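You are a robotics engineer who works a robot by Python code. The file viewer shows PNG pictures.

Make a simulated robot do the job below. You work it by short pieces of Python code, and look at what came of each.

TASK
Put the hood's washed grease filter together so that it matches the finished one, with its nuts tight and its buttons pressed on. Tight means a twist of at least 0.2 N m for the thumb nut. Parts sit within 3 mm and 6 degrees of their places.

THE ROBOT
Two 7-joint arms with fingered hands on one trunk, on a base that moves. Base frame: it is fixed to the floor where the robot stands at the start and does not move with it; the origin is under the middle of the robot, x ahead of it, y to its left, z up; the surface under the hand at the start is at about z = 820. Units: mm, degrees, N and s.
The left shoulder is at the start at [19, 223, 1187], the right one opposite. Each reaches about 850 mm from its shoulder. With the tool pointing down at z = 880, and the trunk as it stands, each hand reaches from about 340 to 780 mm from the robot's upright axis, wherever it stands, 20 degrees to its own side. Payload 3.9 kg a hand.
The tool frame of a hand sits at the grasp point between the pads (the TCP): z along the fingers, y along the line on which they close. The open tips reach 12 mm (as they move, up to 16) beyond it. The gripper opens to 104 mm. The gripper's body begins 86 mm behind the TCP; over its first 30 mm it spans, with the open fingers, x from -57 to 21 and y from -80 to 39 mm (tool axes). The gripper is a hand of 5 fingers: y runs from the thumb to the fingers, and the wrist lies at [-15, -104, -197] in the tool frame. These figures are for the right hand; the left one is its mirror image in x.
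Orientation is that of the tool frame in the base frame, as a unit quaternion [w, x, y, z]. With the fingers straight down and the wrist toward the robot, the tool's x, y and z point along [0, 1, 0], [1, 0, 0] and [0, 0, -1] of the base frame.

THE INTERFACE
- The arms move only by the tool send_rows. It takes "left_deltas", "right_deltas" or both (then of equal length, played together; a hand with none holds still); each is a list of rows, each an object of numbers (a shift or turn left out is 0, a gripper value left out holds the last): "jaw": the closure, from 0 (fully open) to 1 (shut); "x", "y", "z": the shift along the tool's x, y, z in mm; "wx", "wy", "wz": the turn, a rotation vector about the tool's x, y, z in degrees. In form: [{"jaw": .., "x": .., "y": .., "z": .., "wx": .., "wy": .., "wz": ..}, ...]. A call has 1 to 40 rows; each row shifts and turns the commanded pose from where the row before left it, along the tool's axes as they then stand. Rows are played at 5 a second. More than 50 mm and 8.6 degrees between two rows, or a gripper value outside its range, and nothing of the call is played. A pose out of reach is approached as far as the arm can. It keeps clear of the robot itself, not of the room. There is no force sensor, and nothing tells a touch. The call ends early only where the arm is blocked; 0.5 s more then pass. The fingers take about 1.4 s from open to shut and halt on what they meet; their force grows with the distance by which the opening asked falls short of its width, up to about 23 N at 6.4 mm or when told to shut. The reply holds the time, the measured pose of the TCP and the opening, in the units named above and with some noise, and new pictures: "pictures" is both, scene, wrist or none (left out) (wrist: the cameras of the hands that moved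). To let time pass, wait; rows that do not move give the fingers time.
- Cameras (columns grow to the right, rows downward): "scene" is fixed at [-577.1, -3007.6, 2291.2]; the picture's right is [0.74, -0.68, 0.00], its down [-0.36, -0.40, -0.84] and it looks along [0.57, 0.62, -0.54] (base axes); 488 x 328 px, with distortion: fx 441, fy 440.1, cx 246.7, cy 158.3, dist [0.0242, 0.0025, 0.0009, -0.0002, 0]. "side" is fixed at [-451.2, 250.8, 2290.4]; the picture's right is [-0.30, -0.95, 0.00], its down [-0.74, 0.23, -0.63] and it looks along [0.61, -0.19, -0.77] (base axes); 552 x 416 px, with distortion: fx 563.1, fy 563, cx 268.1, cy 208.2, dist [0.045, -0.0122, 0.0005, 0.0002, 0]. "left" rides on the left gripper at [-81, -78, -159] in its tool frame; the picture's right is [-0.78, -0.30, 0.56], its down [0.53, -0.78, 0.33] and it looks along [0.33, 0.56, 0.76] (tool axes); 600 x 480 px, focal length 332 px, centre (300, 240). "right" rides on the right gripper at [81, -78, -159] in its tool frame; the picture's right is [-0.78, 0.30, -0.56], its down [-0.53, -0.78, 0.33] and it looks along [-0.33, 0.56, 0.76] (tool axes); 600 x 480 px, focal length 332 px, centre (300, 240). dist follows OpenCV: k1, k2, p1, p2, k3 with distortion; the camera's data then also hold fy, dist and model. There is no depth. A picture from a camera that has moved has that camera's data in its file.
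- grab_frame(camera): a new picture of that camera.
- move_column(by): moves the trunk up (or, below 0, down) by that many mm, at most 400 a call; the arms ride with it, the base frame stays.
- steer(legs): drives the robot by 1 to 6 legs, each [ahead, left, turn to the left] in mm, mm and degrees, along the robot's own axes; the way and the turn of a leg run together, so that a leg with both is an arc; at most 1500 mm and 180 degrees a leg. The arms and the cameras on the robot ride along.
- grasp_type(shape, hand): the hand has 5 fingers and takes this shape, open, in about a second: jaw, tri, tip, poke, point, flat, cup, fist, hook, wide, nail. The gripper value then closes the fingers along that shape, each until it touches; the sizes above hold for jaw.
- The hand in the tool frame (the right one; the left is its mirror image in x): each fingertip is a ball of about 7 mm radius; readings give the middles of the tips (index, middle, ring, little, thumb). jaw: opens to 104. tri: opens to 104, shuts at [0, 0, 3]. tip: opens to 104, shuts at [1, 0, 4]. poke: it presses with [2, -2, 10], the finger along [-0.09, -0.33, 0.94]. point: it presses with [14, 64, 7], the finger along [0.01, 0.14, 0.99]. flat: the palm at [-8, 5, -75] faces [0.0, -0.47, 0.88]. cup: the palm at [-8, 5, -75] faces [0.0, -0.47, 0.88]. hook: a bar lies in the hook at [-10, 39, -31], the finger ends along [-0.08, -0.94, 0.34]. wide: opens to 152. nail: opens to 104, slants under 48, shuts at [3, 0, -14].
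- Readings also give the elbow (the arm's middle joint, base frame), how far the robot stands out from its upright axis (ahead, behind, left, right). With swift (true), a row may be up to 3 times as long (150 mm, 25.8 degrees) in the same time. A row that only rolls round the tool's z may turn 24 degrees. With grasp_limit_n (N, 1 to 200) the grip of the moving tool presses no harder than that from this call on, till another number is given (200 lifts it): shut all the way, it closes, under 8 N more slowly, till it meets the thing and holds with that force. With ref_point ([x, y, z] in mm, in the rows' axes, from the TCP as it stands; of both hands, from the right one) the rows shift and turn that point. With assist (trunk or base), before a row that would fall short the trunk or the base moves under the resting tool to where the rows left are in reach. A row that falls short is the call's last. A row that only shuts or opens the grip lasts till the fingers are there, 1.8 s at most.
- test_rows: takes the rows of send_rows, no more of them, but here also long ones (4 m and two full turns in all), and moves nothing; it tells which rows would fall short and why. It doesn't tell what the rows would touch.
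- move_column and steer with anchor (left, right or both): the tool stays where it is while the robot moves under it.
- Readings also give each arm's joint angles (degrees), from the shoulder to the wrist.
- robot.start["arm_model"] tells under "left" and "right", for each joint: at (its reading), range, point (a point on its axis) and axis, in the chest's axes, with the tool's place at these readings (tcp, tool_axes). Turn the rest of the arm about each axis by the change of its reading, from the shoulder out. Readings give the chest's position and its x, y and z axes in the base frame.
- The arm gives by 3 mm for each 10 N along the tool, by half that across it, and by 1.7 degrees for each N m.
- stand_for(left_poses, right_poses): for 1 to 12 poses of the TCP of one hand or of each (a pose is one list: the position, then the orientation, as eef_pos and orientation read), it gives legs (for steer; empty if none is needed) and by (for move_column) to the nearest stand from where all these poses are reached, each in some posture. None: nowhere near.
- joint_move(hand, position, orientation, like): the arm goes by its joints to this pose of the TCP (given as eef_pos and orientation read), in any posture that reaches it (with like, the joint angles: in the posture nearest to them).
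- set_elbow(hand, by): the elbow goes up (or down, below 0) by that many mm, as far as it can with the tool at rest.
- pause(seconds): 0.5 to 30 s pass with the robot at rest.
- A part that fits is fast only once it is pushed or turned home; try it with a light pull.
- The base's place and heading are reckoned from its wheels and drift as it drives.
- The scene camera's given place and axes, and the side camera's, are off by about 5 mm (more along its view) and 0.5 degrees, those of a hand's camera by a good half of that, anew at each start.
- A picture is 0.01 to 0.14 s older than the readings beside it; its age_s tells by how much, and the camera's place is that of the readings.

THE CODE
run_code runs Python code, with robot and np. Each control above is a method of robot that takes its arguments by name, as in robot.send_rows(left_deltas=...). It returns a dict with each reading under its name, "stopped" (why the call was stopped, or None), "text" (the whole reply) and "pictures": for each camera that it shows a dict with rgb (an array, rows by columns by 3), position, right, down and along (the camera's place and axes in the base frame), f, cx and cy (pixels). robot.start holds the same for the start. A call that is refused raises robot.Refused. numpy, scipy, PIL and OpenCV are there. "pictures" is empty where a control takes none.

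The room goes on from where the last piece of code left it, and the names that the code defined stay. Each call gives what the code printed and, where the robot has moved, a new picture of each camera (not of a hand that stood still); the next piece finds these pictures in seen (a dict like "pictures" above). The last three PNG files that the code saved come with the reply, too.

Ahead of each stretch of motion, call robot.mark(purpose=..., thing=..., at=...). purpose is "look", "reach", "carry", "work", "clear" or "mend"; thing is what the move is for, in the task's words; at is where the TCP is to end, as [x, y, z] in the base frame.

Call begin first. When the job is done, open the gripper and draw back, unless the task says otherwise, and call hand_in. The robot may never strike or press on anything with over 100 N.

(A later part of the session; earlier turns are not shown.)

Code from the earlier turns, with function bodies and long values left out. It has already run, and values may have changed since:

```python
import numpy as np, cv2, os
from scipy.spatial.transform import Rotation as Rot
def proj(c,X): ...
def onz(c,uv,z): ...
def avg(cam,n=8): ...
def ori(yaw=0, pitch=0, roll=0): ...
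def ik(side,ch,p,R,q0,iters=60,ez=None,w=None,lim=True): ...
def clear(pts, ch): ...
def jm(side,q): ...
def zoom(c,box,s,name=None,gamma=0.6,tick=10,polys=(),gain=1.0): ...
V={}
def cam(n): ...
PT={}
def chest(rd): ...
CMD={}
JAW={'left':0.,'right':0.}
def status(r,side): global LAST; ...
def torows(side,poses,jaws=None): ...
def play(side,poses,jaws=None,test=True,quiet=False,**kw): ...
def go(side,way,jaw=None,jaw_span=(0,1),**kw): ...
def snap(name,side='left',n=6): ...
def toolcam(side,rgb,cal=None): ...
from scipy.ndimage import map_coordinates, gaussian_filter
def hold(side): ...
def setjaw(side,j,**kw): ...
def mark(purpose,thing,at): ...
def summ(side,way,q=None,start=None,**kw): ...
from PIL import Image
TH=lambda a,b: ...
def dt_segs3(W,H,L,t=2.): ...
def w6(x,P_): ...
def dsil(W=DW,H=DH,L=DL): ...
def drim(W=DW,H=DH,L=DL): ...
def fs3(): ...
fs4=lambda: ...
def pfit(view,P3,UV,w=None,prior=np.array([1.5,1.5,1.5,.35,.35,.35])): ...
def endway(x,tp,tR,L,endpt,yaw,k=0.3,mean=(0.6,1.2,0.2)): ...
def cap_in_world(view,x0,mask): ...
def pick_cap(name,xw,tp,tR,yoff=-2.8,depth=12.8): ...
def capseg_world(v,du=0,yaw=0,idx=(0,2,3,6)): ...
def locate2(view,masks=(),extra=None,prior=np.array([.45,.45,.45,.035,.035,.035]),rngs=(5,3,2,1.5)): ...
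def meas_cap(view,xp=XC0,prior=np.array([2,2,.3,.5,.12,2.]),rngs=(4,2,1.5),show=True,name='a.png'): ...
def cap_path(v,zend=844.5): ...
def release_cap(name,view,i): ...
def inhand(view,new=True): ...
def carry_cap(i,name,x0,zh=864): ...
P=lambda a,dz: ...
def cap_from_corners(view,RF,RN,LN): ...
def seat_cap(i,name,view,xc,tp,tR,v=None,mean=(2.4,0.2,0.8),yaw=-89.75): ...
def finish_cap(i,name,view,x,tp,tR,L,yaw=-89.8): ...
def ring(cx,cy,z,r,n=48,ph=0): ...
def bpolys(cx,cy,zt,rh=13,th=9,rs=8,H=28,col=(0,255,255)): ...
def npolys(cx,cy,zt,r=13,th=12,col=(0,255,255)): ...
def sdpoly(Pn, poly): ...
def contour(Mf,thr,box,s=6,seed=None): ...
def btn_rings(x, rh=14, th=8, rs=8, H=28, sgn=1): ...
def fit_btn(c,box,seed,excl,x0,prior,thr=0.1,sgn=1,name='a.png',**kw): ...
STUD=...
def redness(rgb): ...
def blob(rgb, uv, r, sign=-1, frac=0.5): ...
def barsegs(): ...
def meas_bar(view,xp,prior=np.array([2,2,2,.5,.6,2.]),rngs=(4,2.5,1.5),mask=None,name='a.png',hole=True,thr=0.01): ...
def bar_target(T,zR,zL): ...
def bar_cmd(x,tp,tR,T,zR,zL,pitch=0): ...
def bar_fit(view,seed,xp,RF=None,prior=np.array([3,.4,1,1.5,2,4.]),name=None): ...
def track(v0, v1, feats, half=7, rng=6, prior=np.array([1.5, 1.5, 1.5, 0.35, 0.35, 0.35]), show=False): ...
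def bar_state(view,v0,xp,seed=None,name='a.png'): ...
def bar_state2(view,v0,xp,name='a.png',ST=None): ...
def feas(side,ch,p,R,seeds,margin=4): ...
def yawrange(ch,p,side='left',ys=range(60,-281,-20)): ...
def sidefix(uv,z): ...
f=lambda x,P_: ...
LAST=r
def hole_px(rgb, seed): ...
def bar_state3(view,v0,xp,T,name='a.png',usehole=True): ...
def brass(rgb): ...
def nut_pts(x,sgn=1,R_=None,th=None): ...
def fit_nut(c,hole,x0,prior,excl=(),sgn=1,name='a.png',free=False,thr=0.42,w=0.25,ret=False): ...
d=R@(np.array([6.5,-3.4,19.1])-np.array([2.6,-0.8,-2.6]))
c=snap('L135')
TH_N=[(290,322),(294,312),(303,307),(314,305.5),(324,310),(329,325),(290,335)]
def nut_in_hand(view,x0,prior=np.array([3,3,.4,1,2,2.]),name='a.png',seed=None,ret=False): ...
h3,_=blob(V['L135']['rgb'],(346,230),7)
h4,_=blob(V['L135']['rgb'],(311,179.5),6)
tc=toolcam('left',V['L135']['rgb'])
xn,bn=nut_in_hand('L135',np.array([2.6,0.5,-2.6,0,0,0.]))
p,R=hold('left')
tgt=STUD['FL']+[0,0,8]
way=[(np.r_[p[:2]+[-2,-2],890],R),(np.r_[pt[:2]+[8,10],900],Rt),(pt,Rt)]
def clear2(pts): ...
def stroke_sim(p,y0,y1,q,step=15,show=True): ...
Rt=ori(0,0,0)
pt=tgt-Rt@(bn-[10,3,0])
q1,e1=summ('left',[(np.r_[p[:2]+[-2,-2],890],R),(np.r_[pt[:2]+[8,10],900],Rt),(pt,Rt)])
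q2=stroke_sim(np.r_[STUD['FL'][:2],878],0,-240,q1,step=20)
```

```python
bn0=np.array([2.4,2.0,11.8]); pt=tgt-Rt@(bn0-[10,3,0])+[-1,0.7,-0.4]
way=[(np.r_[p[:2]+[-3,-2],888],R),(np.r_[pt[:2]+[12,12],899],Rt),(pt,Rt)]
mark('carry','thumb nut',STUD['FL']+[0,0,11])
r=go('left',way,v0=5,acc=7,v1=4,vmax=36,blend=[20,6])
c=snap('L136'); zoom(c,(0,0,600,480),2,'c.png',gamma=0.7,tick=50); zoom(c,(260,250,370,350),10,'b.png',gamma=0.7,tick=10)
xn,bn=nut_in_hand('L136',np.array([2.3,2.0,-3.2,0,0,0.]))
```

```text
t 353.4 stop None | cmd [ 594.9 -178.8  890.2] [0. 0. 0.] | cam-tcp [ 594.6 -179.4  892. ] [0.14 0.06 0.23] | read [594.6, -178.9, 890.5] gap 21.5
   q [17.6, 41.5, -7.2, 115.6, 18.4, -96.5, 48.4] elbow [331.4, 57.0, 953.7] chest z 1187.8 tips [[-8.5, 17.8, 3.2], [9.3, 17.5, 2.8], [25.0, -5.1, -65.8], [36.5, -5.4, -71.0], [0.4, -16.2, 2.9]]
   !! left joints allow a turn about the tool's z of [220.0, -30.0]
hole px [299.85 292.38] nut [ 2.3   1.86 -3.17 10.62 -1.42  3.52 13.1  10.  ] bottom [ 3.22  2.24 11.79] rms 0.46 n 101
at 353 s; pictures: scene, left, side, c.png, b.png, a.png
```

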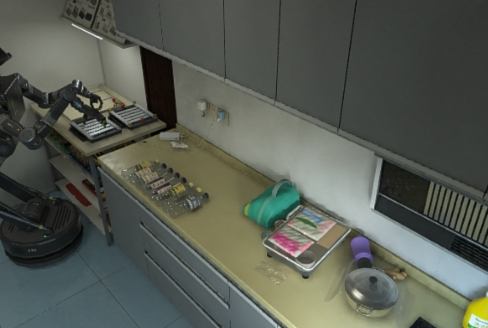

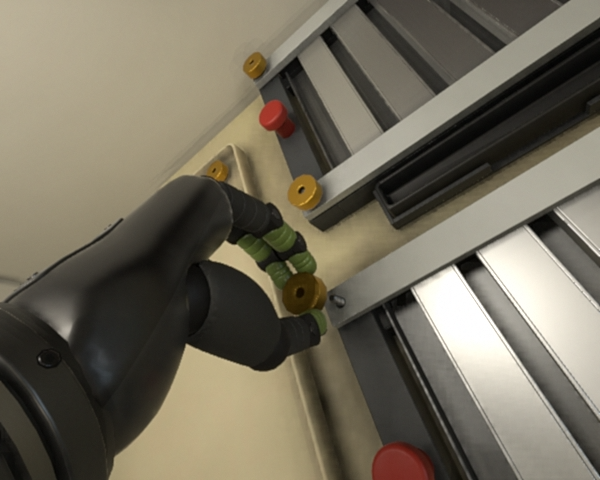

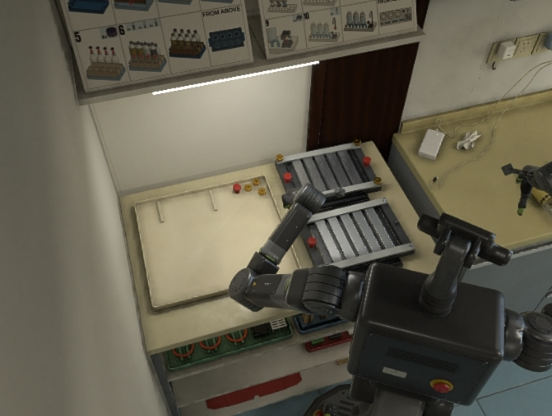

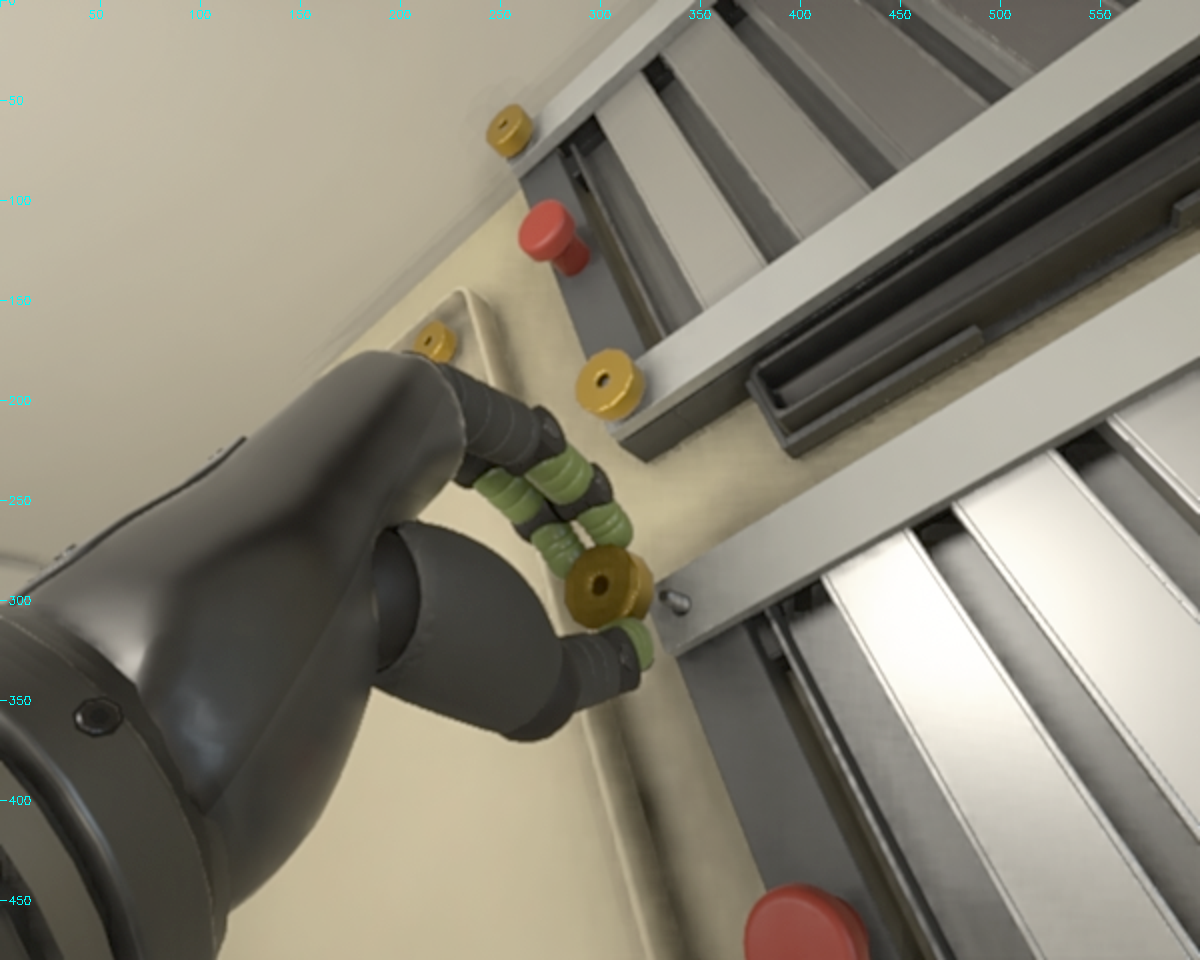

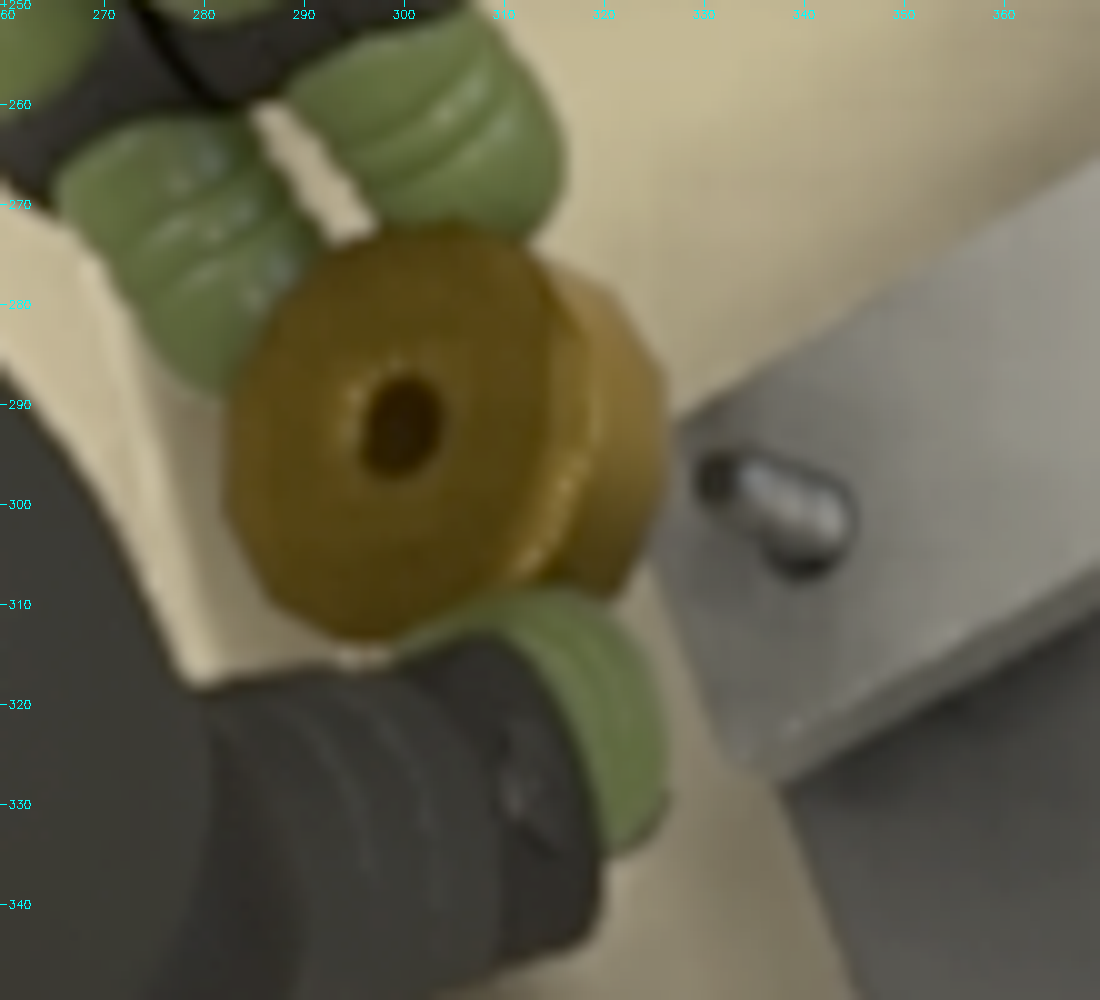

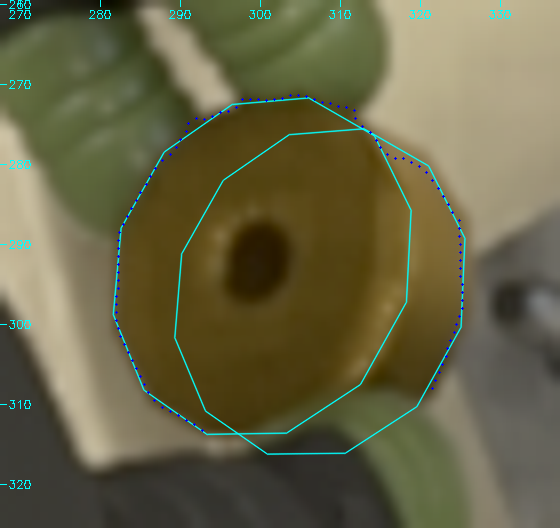

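```python
c=cam('L136'); tc=toolcam('left',V['L136']['rgb'])
hf,_=blob(tc['rgb'],(301.3,189.5),6); print(hf)
P3=[STUD['FL'],PT['fNL'],PT['fFL'],PT['n4'],PT['fcNL'],np.r_[STUD['FL'][:2],859]]
UV=[(332.2,297.9),hf,(251.3,61.5),(213.5,170.3),(322.5,230.5),(340.2,301.5)]
tp,tR=pfit('L136',P3,UV,w=[2,1,.7,.7,.5,1],prior=np.array([2,2,1,.3,.3,.3]))
print('stud in tool',((STUD['FL']-tp)@tR).round(2),[onz(tc,UV[0],z).round(2) for z in (19.5,20.5,21.5)])
c=cam('L136'); zoom(c,(315,280,360,320),20,'a.png',gamma=0.7,tick=5,polys=[(ring(*STUD['FL'],2.3),(0,255,255)),(ring(*STUD['FL'][:2],870.1,3),(0,255,255)),(ring(*STUD['FL'][:2],859,3),(0,255,0))])
zoom(c,(360,425,450,480),10,'b.png',gamma=0.7,tick=10,polys=bpolys(497.1,-187,877.4,14,8))
```

```text
[300.70657349 189.58201599]
cam [-0.11 -1.34  0.45 -0.15 -0.24 -0.03] [[-0.1, -0.0], [-0.1, 0.3], [-0.4, -0.1], [0.4, -0.3], [1.8, 1.0], [0.3, -0.2]] 
 tool [ 596.2 -180.7  891.8] [-0.04  0.08  0.02] cmd-true [-1.3  1.9 -1.6]
stud in tool [-6.41 -1.22 20.97] [array([-7.03, -1.94, 19.5 ]), array([-6.63, -1.5 , 20.5 ]), array([-6.23, -1.06, 21.5 ])]
at 353 s; pictures: a.png, b.png
```

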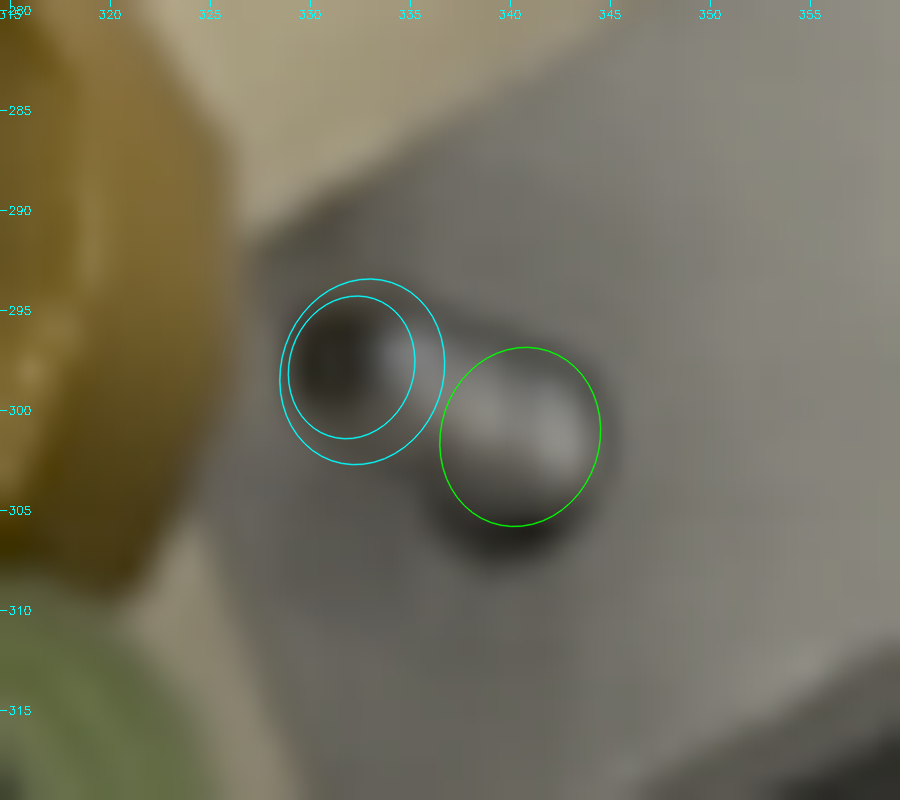

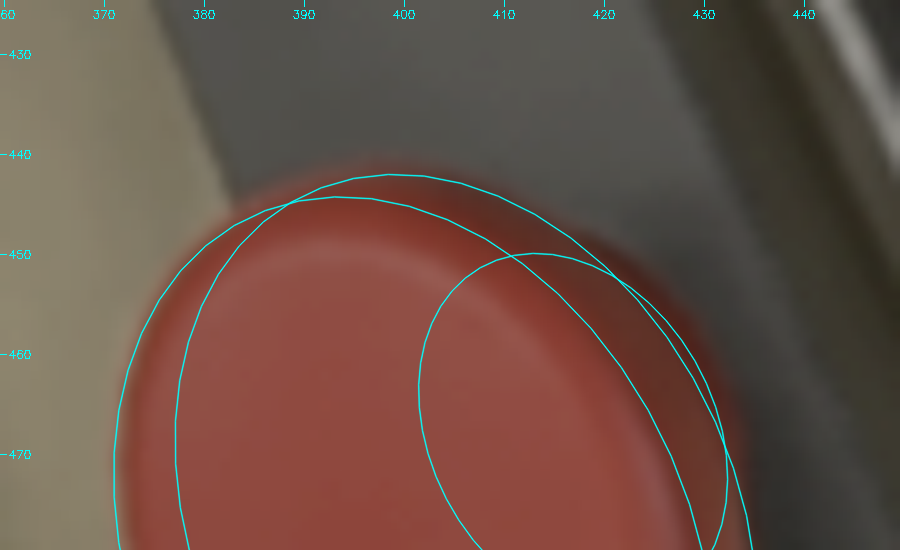

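```python
c=cam('L136')
FE=[onz(c,u,z) for u,z in [((301,189.5),875),((322.5,230.5),828),((375,192),848),((397,226),842),((411,287),852),((454,263),852),((476,251),852),((528,225),852),((380,452),877),((338,327),854),((251.3,61.5),875),((272,115),877),((298,58),852),((490,166),844),((382,304),850)]]
p,R=hold('left'); NA=np.array([2.3,1.9,11.8]); d=R@(np.array([-6.41,-1.22,20.97])-NA-[0,0,1.5])
r=go('left',[(p+d+[0.3,0.8,2],R),(p+d,R)],v0=3,acc=2,v1=1.5,vmax=5,blend=1.5)
def nut_state(view,v0,stud,x0,name='a.png'):
    snap(view,n=4); tp,tR=track(v0,view,FE); x,b=nut_in_hand(view,x0,prior=np.array([3,3,.3,1,1,1.]),name=None)
    top=tp+tR@x[:3]; print('nut top',top.round(2),'minus stud',(top-stud).round(2))
    zoom(cam(view),(265,255,365,345),8,name,gamma=0.7,tick=10,polys=[(ring(*stud,3),(0,255,255)),(ring(*stud[:2],859,3),(0,255,0))]); return x,tp,tR,top
xn=np.array([2.3,1.9,-3.2,0,0,0.])
xn,tp,tR,top=nut_state('L137','L136',STUD['FL'],xn)
```

```text
t 354.5 stop None | cmd [ 591.8 -187.5  882.5] [0. 0. 0.] | cam-tcp [ 591.9 -189.   882.3] [ 0.1  -0.13 -0.05] | read [591.4, -188.5, 882.3] gap 21.5
   q [17.3, 40.3, -8.5, 115.4, 16.7, -95.6, 49.4] elbow [327.4, 54.8, 951.3] chest z 1187.8 tips [[-8.5, 17.8, 3.2], [9.3, 17.5, 2.8], [25.0, -5.1, -65.8], [36.5, -5.4, -71.0], [0.4, -16.2, 2.9]]
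   !! left joints allow a turn about the tool's z of [230.0, -30.0]
tracked 14 of 15 rms 0.32 max 1.0 tool [ 592.99 -189.44  883.19] [-0.04 -0.18 -0.14] cmd-true [-1.2  1.9 -0.7]
hole px [299.82 292.39] nut [ 2.46  1.95 -3.19  9.95 -0.81  1.75 13.1  10.  ] bottom [ 2.92  2.16 11.81] rms 0.5 n 101
nut top [ 594.93 -186.98  886.38] minus stud [ 0.03  0.12 15.58]
at 355 s; pictures: scene, left, side, a.png
```

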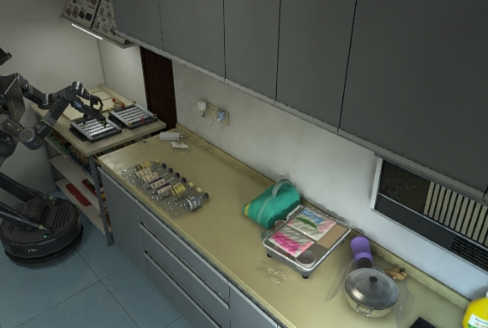

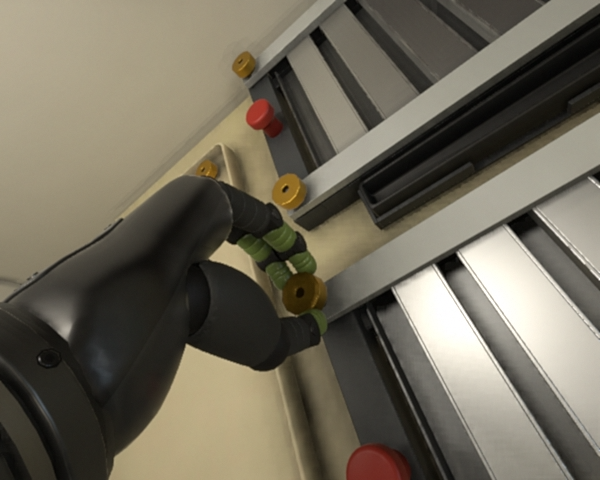

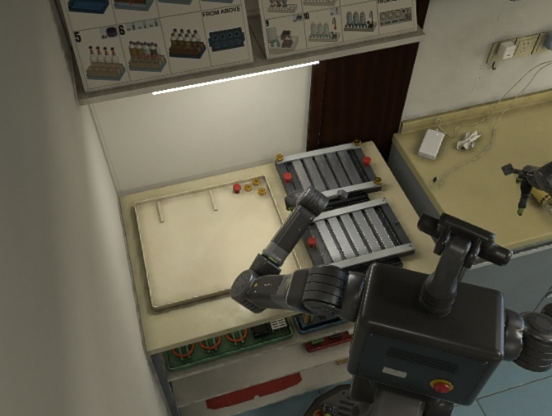

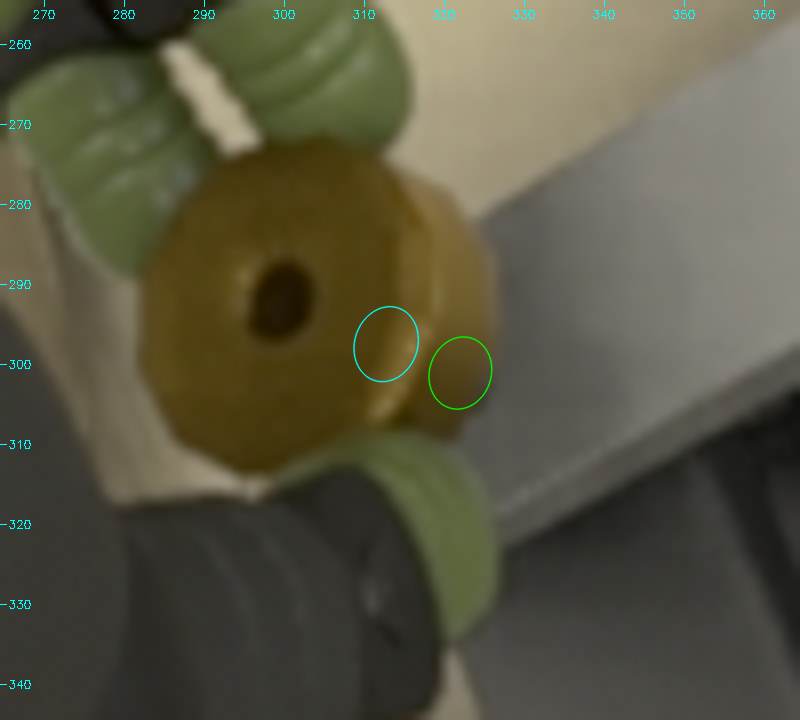

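```python
p,R=hold('left')
r=play('left',[(p+[0,0,-1.3],R),(p+[0,0,-2.6],R),(p+[0,0,-4],R)])
xn,tp,tR,top=nut_state('L138','L136',STUD['FL'],np.array([2.3,1.9,-3.2,0,0,0.]))
```

```text
t 356.0 stop None | cmd [ 591.8 -187.5  878.5] [0. 0. 0.] | cam-tcp [ 592.5 -188.1  878.8] [ 0.11 -0.21 -0.13] | read [593.7, -186.7, 879.0] gap 21.5
   q [16.9, 40.2, -8.5, 114.9, 16.5, -94.8, 49.3] elbow [330.7, 55.9, 951.4] chest z 1187.8 tips [[-8.5, 17.8, 3.2], [8.9, 18.0, 2.8], [25.0, -5.1, -65.8], [36.5, -5.4, -71.0], [0.4, -16.2, 2.9]]
   !! left joints allow a turn about the tool's z of [230.0, -30.0]
tracked 14 of 15 rms 0.3 max 0.7 tool [ 594.22 -189.26  879.32] [-0.07 -0.2  -0.08] cmd-true [-2.4  1.7 -0.8]
hole px [299.8  292.41] nut [ 2.53  2.01 -3.15 10.46 -0.67  1.81 13.1  10.  ] bottom [ 3.01  2.19 11.85] rms 0.51 n 100
nut top [ 596.22 -186.72  882.47] minus stud [ 1.32  0.38 11.67]
at 356 s; pictures: scene, left, side, a.png
```

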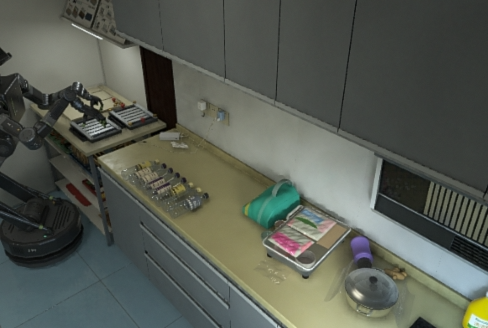

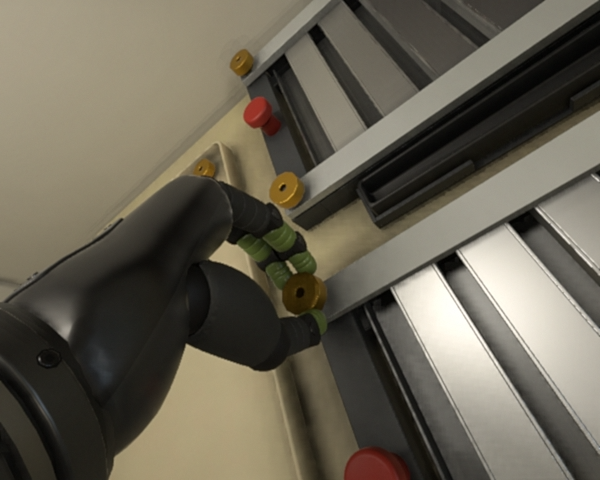

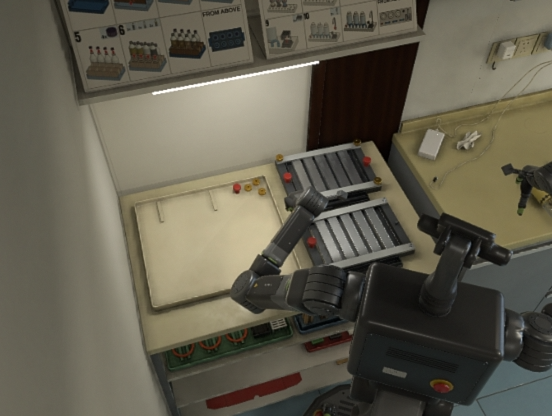

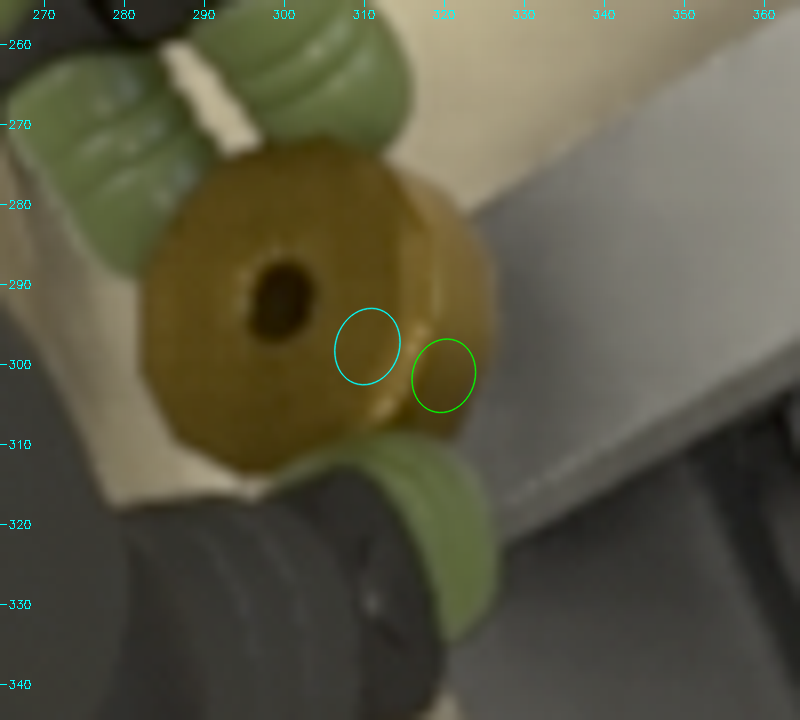

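```python
p,R=hold('left')
r=play('left',[(p+[-0.6,-0.2,-1.5],R),(p+[-0.9,-0.2,-3],R)])
xn,tp,tR,top=nut_state('L139','L136',STUD['FL'],np.array([2.3,1.9,-3.2,0,0,0.]))
```

```text
t 356.7 stop None | cmd [ 590.9 -187.7  875.5] [0. 0. 0.] | cam-tcp [ 593.1 -185.7  876. ] [ 0.06 -0.21 -0.03] | read [593.4, -186.7, 874.8] gap 21.5
   q [16.5, 40.2, -8.5, 114.7, 16.3, -94.3, 49.4] elbow [325.2, 55.4, 950.3] chest z 1187.8 tips [[-8.5, 17.8, 3.2], [8.9, 18.0, 2.8], [25.0, -5.1, -65.8], [36.5, -5.4, -71.0], [0.4, -16.2, 2.9]]
   !! left joints allow a turn about the tool's z of [230.0, -190.0]
tracked 14 of 15 rms 0.35 max 0.9 tool [ 594.42 -188.4   876.41] [-0.04 -0.2  -0.17] cmd-true [-3.5  0.7 -0.9]
hole px [299.75 292.39] nut [ 2.49  1.98 -3.16 10.18 -0.61  1.86 13.1  10.  ] bottom [ 2.97  2.14 11.83] rms 0.52 n 100
nut top [ 596.39 -185.91  879.57] minus stud [1.49 1.19 8.77]
at 357 s; pictures: scene, side, a.png
```

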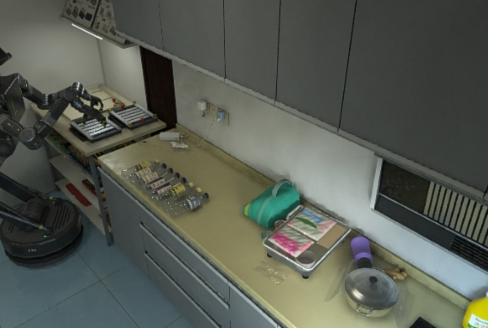

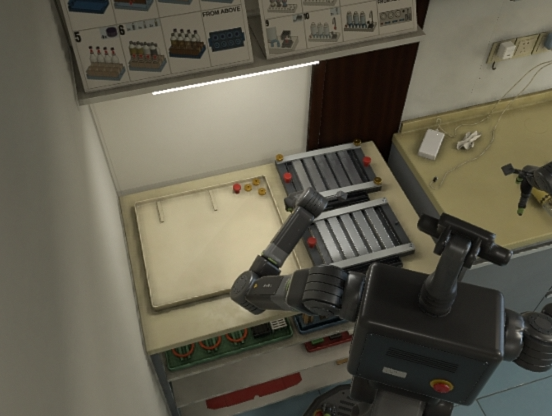

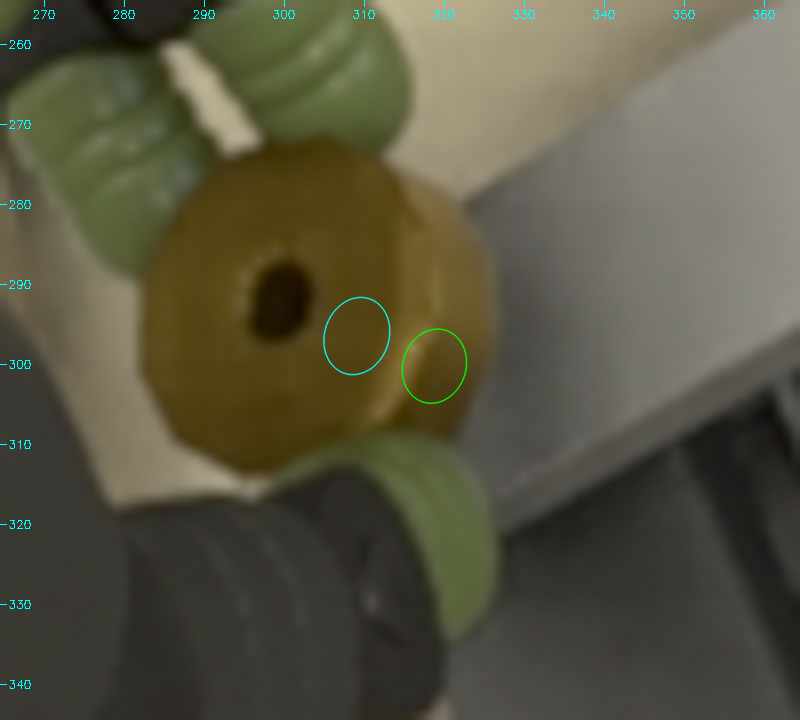

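```python
p,R=hold('left')
r=play('left',[(p+[-0.5,-0.6,-1.5],R),(p+[-0.8,-0.9,-3],R)])
xn,tp,tR,top=nut_state('L140','L136',STUD['FL'],np.array([2.3,1.9,-3.2,0,0,0.]))
```

```text
t 357.6 stop None | cmd [ 590.1 -188.6  872.5] [0. 0. 0.] | cam-tcp [ 591.6 -187.8  873.4] [ 0.13 -0.19 -0.09] | read [592.9, -186.5, 872.8] gap 20.7
   q [16.1, 40.0, -8.6, 114.7, 15.9, -93.8, 49.5] elbow [327.5, 53.9, 946.5] chest z 1187.9 tips [[-8.7, 18.1, 4.1], [8.9, 17.7, 3.9], [25.0, -5.1, -65.8], [36.5, -5.4, -71.0], [-0.4, -15.7, 2.6]]
   !! left joints allow a turn about the tool's z of [230.0, -190.0]
tracked 14 of 15 rms 0.43 max 1.3 tool [ 593.8  -188.64  873.29] [-0.04 -0.28 -0.17] cmd-true [-3.7  0.  -0.8]
hole px [298.92 291.64] nut [ 2.73  2.65 -3.17  8.86 -0.65  1.07 13.1  10.  ] bottom [ 3.01  2.82 11.83] rms 0.6 n 102
nut top [ 596.43 -185.9   876.46] minus stud [1.53 1.2  5.66]
at 358 s; pictures: scene, left, side, a.png
```

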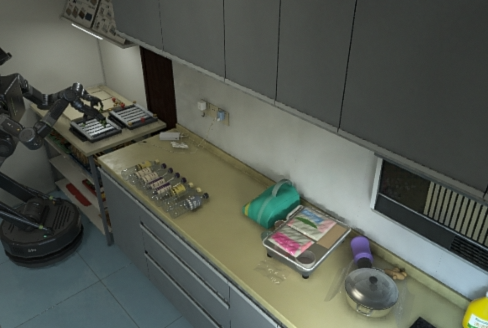

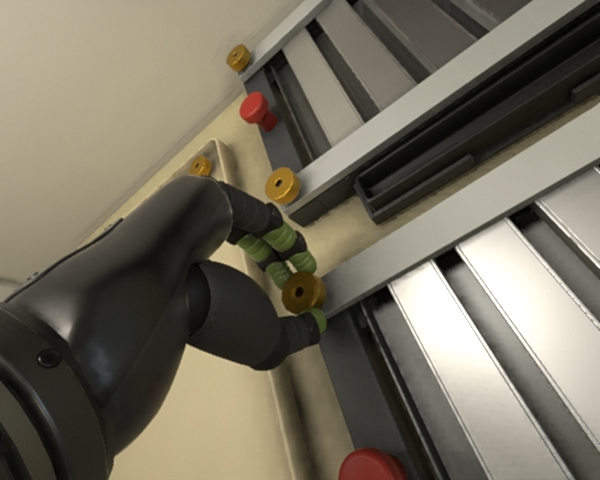

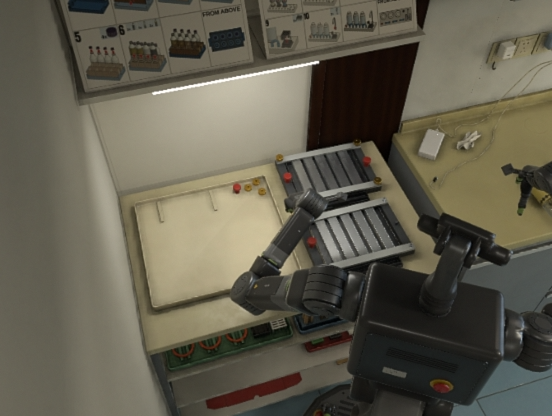

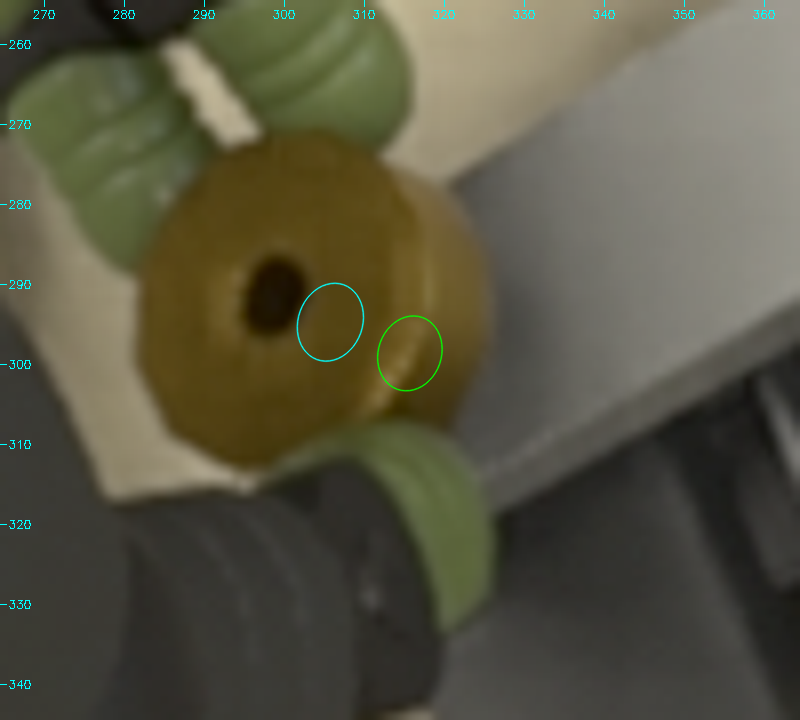

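```python
p,R=hold('left')
r=play('left',[(np.array([591.8,-187.2,871.8]),R),(np.array([592.5,-186.7,870.8]),R),(np.array([592.5,-186.7,869.8]),R)])
xn,tp,tR,top=nut_state('L141','L136',STUD['FL'],np.array([2.3,1.9,-3.2,0,0,0.]))
s_=avg('side',8); zoom(s_,(280,185,330,235),14,'b.png',gamma=0.7,tick=10)
```

```text
t 358.5 stop None | cmd [ 592.5 -186.7  869.8] [0. 0. 0.] | cam-tcp [ 594.  -186.8  873.5] [-0.02 -0.19 -0.14] | read [593.3, -187.2, 873.0] gap 19.4
   q [16.2, 40.1, -8.5, 114.3, 16.1, -93.5, 49.4] elbow [327.5, 53.9, 946.5] chest z 1187.3 tips [[-8.9, 17.0, 4.1], [9.0, 17.6, 3.0], [25.0, -5.1, -65.8], [36.5, -5.4, -71.0], [0.3, -16.9, 2.8]]
   !! left joints allow a turn about the tool's z of [220.0, -190.0]
tracked 14 of 15 rms 0.4 max 1.1 tool [ 594.75 -188.47  872.62] [-0.08 -0.27 -0.43] cmd-true [-2.2  1.8 -2.8]
hole px [299.31 292.82] nut [ 2.85  1.94 -3.19  9.   -1.    0.73 13.1  10.  ] bottom [ 3.04  2.2  11.81] rms 0.6 n 101
nut top [ 596.68 -185.6   875.8 ] minus stud [1.78 1.5  5.  ]
at 358 s; pictures: scene, side, a.png, b.png
```

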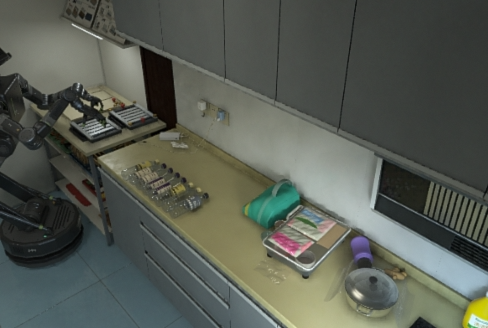

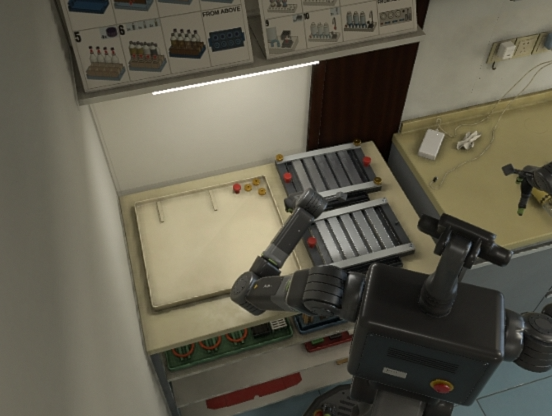

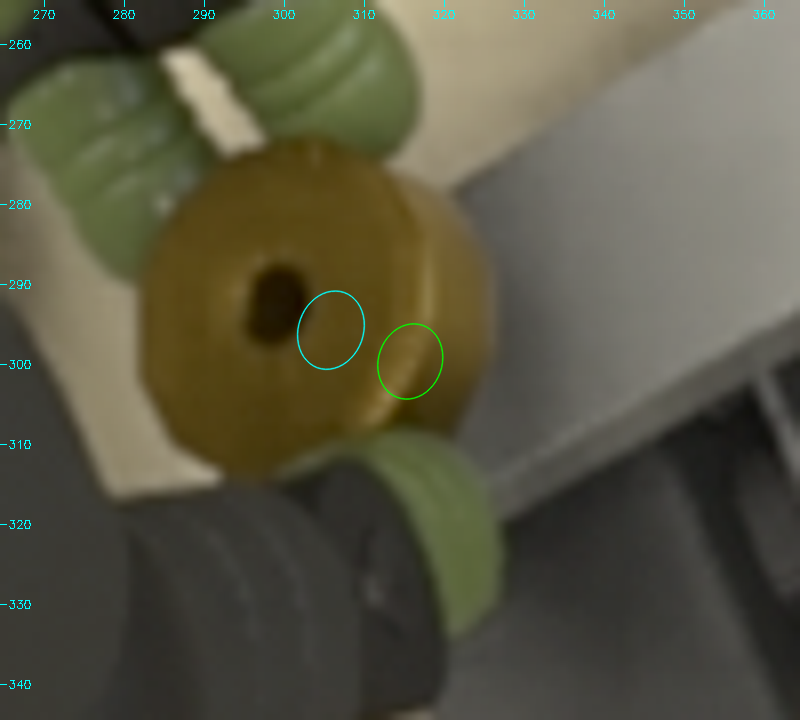

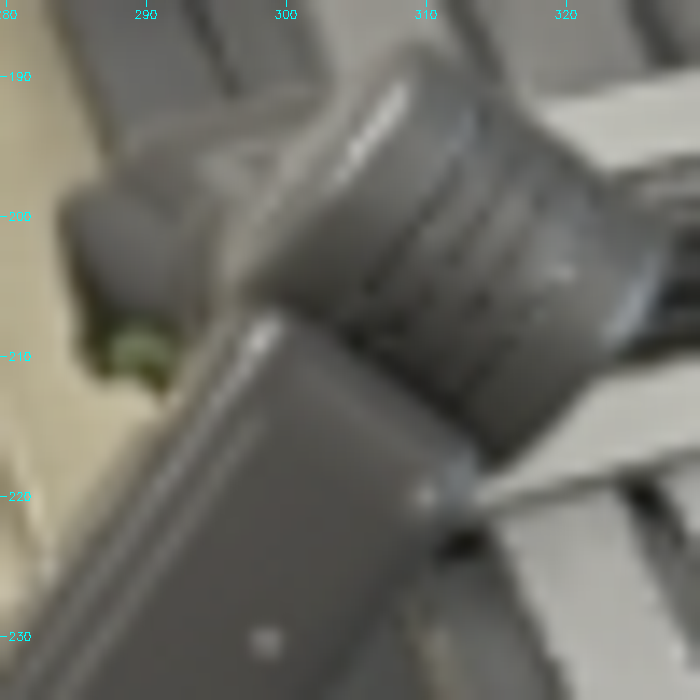

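```python
AX=np.array([0.3,1.5,0])
def ramp(total,vmax=20,a=7):
    for n in range(1,60):
        v=np.minimum(vmax,np.minimum(a*np.arange(1,n+1),a*np.arange(1,n+1)[::-1]))
        if v.sum()>=abs(total): return v*total/v.sum()
def roll(total,ax=AX,vmax=20,a=7,jaws=None,pre=(),post=(),quiet=False,**kw):
    # turn about the line through ax along the tool's z; total>0 is clockwise from above
    rows=list(pre)+[dict(wz=float(w)) for w in ramp(total,vmax,a)]+list(post)
    if jaws:
        for i,j in jaws.items(): rows[i]=dict(rows[i],jaw=float(j))
    t=robot.test_rows(left_deltas=rows,ref_point=[float(a_) for a_ in ax])['text']
    if 'every row is in reach' not in t: raise RuntimeError(t)
    r=robot.send_rows(left_deltas=rows,ref_point=[float(a_) for a_ in ax],**kw)
    p,R=CMD['left']; c_=p+R@ax
    for row in rows:
        c_=c_+R@np.array([row.get('x',0),row.get('y',0),row.get('z',0)]); R=R@Rot.from_rotvec(np.radians([row.get('wx',0),row.get('wy',0),row.get('wz',0)])).as_matrix()
        if 'jaw' in row: JAW['left']=row['jaw']
    CMD['left']=(c_-R@ax,R)
    if not quiet or r['stopped']: status(r,'left')
    else: globals()['LAST']=r
    if r['stopped']: print(r['text']); raise RuntimeError('stopped')
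    return r
p,R=hold('left'); mark('work','thumb nut',p)
r=roll(90,vmax=18,a=6)
c=snap('L142',n=4); xn2,_=nut_in_hand('L142',np.array([2.3,1.9,-3.2,0,0,0.]),prior=np.array([3,3,.3,1,1,1.]),name=None)
zoom(c,(0,0,600,480),2,'c.png',gamma=0.7,tick=50); zoom(c,(265,255,365,345),8,'a.png',gamma=0.7,tick=10)
```

```text
t 360.3 stop None | cmd [ 593.7 -184.9  869.8] [-90.   0.   0.] | cam-tcp [ 595.2 -184.9  872.7] [-89.91  -0.3    0.41] | read [596.3, -184.6, 872.4] gap 19.2
   q [24.6, 54.8, -12.2, 88.7, 85.2, -77.6, -50.9] elbow [368.3, 97.7, 1018.2] chest z 1187.5 tips [[-8.8, 18.6, 3.9], [9.0, 17.6, 3.0], [25.0, -5.1, -65.8], [36.5, -5.4, -71.0], [-0.8, -17.1, 2.6]]
   !! left joints allow a turn about the tool's z of [130.0, -120.0]
hole px [299.26 291.85] nut [ 2.43  2.28 -3.28  4.01 -1.7   1.47 13.1  10.  ] bottom [ 2.82  2.72 11.71] rms 0.5 n 107
at 360 s; pictures: scene, left, side, c.png, a.png
```

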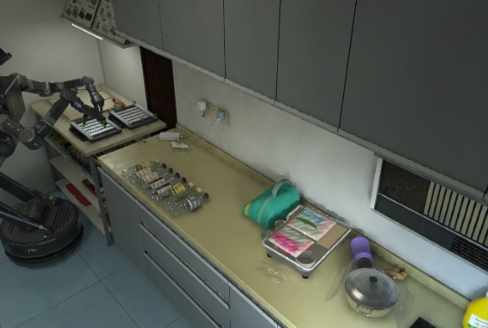

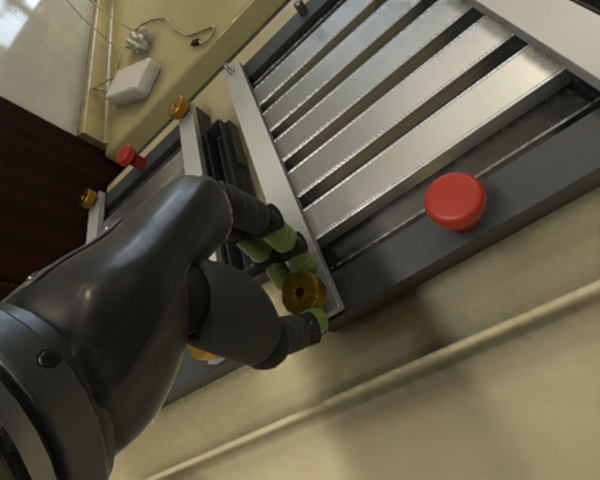

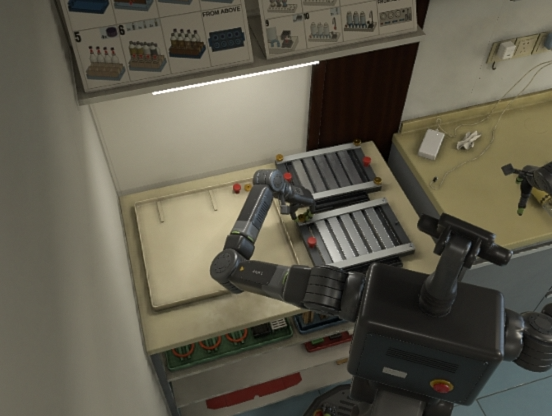

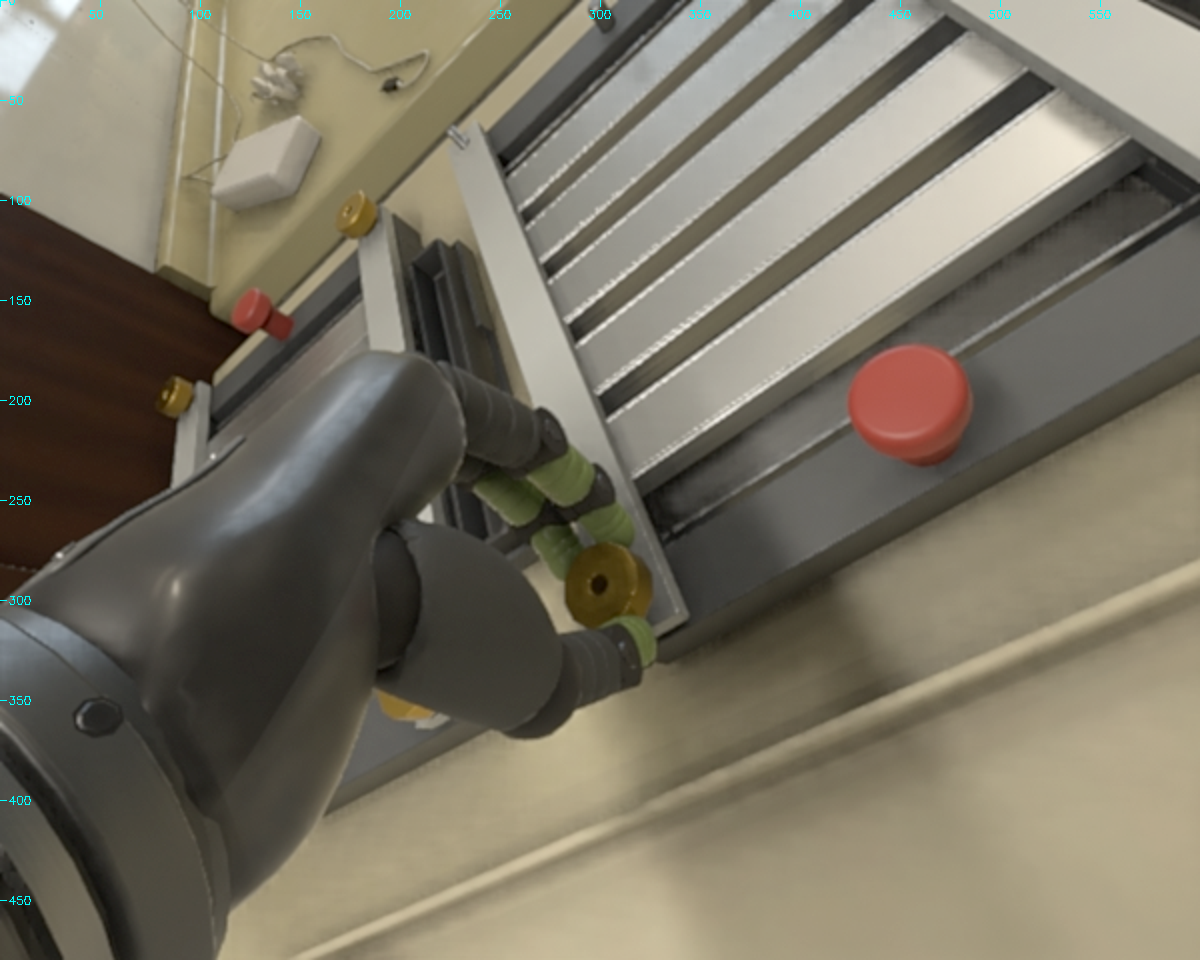

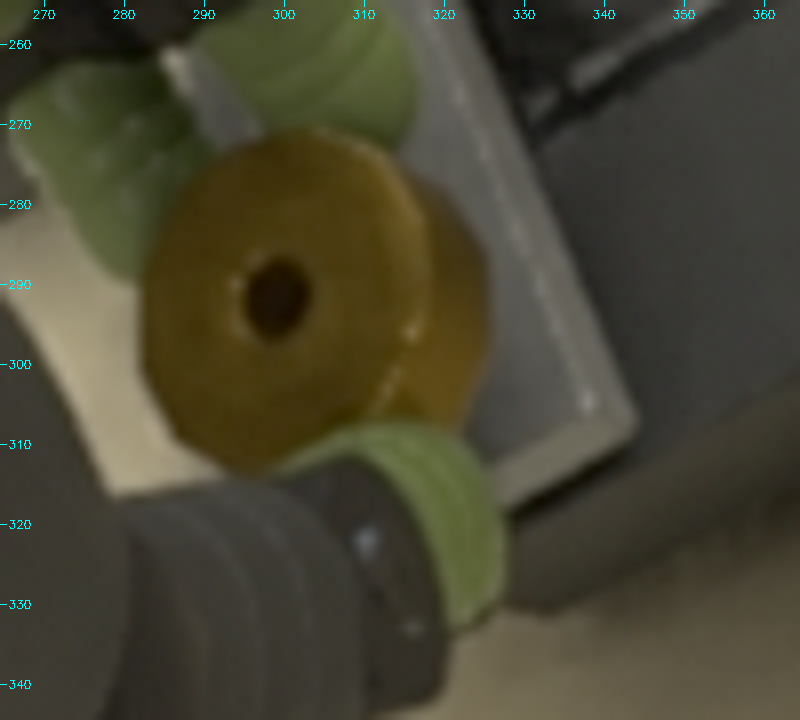

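```python
r=roll(45,vmax=18,a=6)
c=snap('L143',n=4); xn2,_,im1=nut_in_hand('L143',np.array([2.3,1.9,-3.2,0,0,0.]),prior=np.array([3,3,.3,1,1,1.]),name=None,ret=True)
ims=[zoom(cam(v),(265,255,345,345),6,None,gamma=0.6,tick=10) for v in ('L141','L142','L143')]
Image.fromarray(np.hstack(ims)).save('a.png')
```

```text
t 361.7 stop None | cmd [ 594.8 -185.1  869.8] [-135.    0.    0.] | cam-tcp [ 597.  -184.1  872.2] [-1.3492e+02  5.0000e-02  1.1000e-01] | read [595.6, -185.3, 872.0] gap 20.5
   q [45.6, 46.8, -25.7, 66.3, 89.2, -105.1, -94.7] elbow [415.1, 27.2, 1032.1] chest z 1188.0 tips [[-9.2, 17.1, 3.7], [9.0, 17.6, 3.0], [25.0, -5.1, -65.8], [36.5, -5.4, -71.0], [0.1, -16.1, 2.5]]
   !! left joints allow a turn about the tool's z of [90.0, -170.0]
hole px [298.49 291.98] nut [ 3.    2.31 -3.59 12.81 -1.97  1.13 13.1  10.  ] bottom [ 3.3   2.83 11.4 ] rms 0.84 n 122
at 362 s; pictures: scene, left, side, a.png
```

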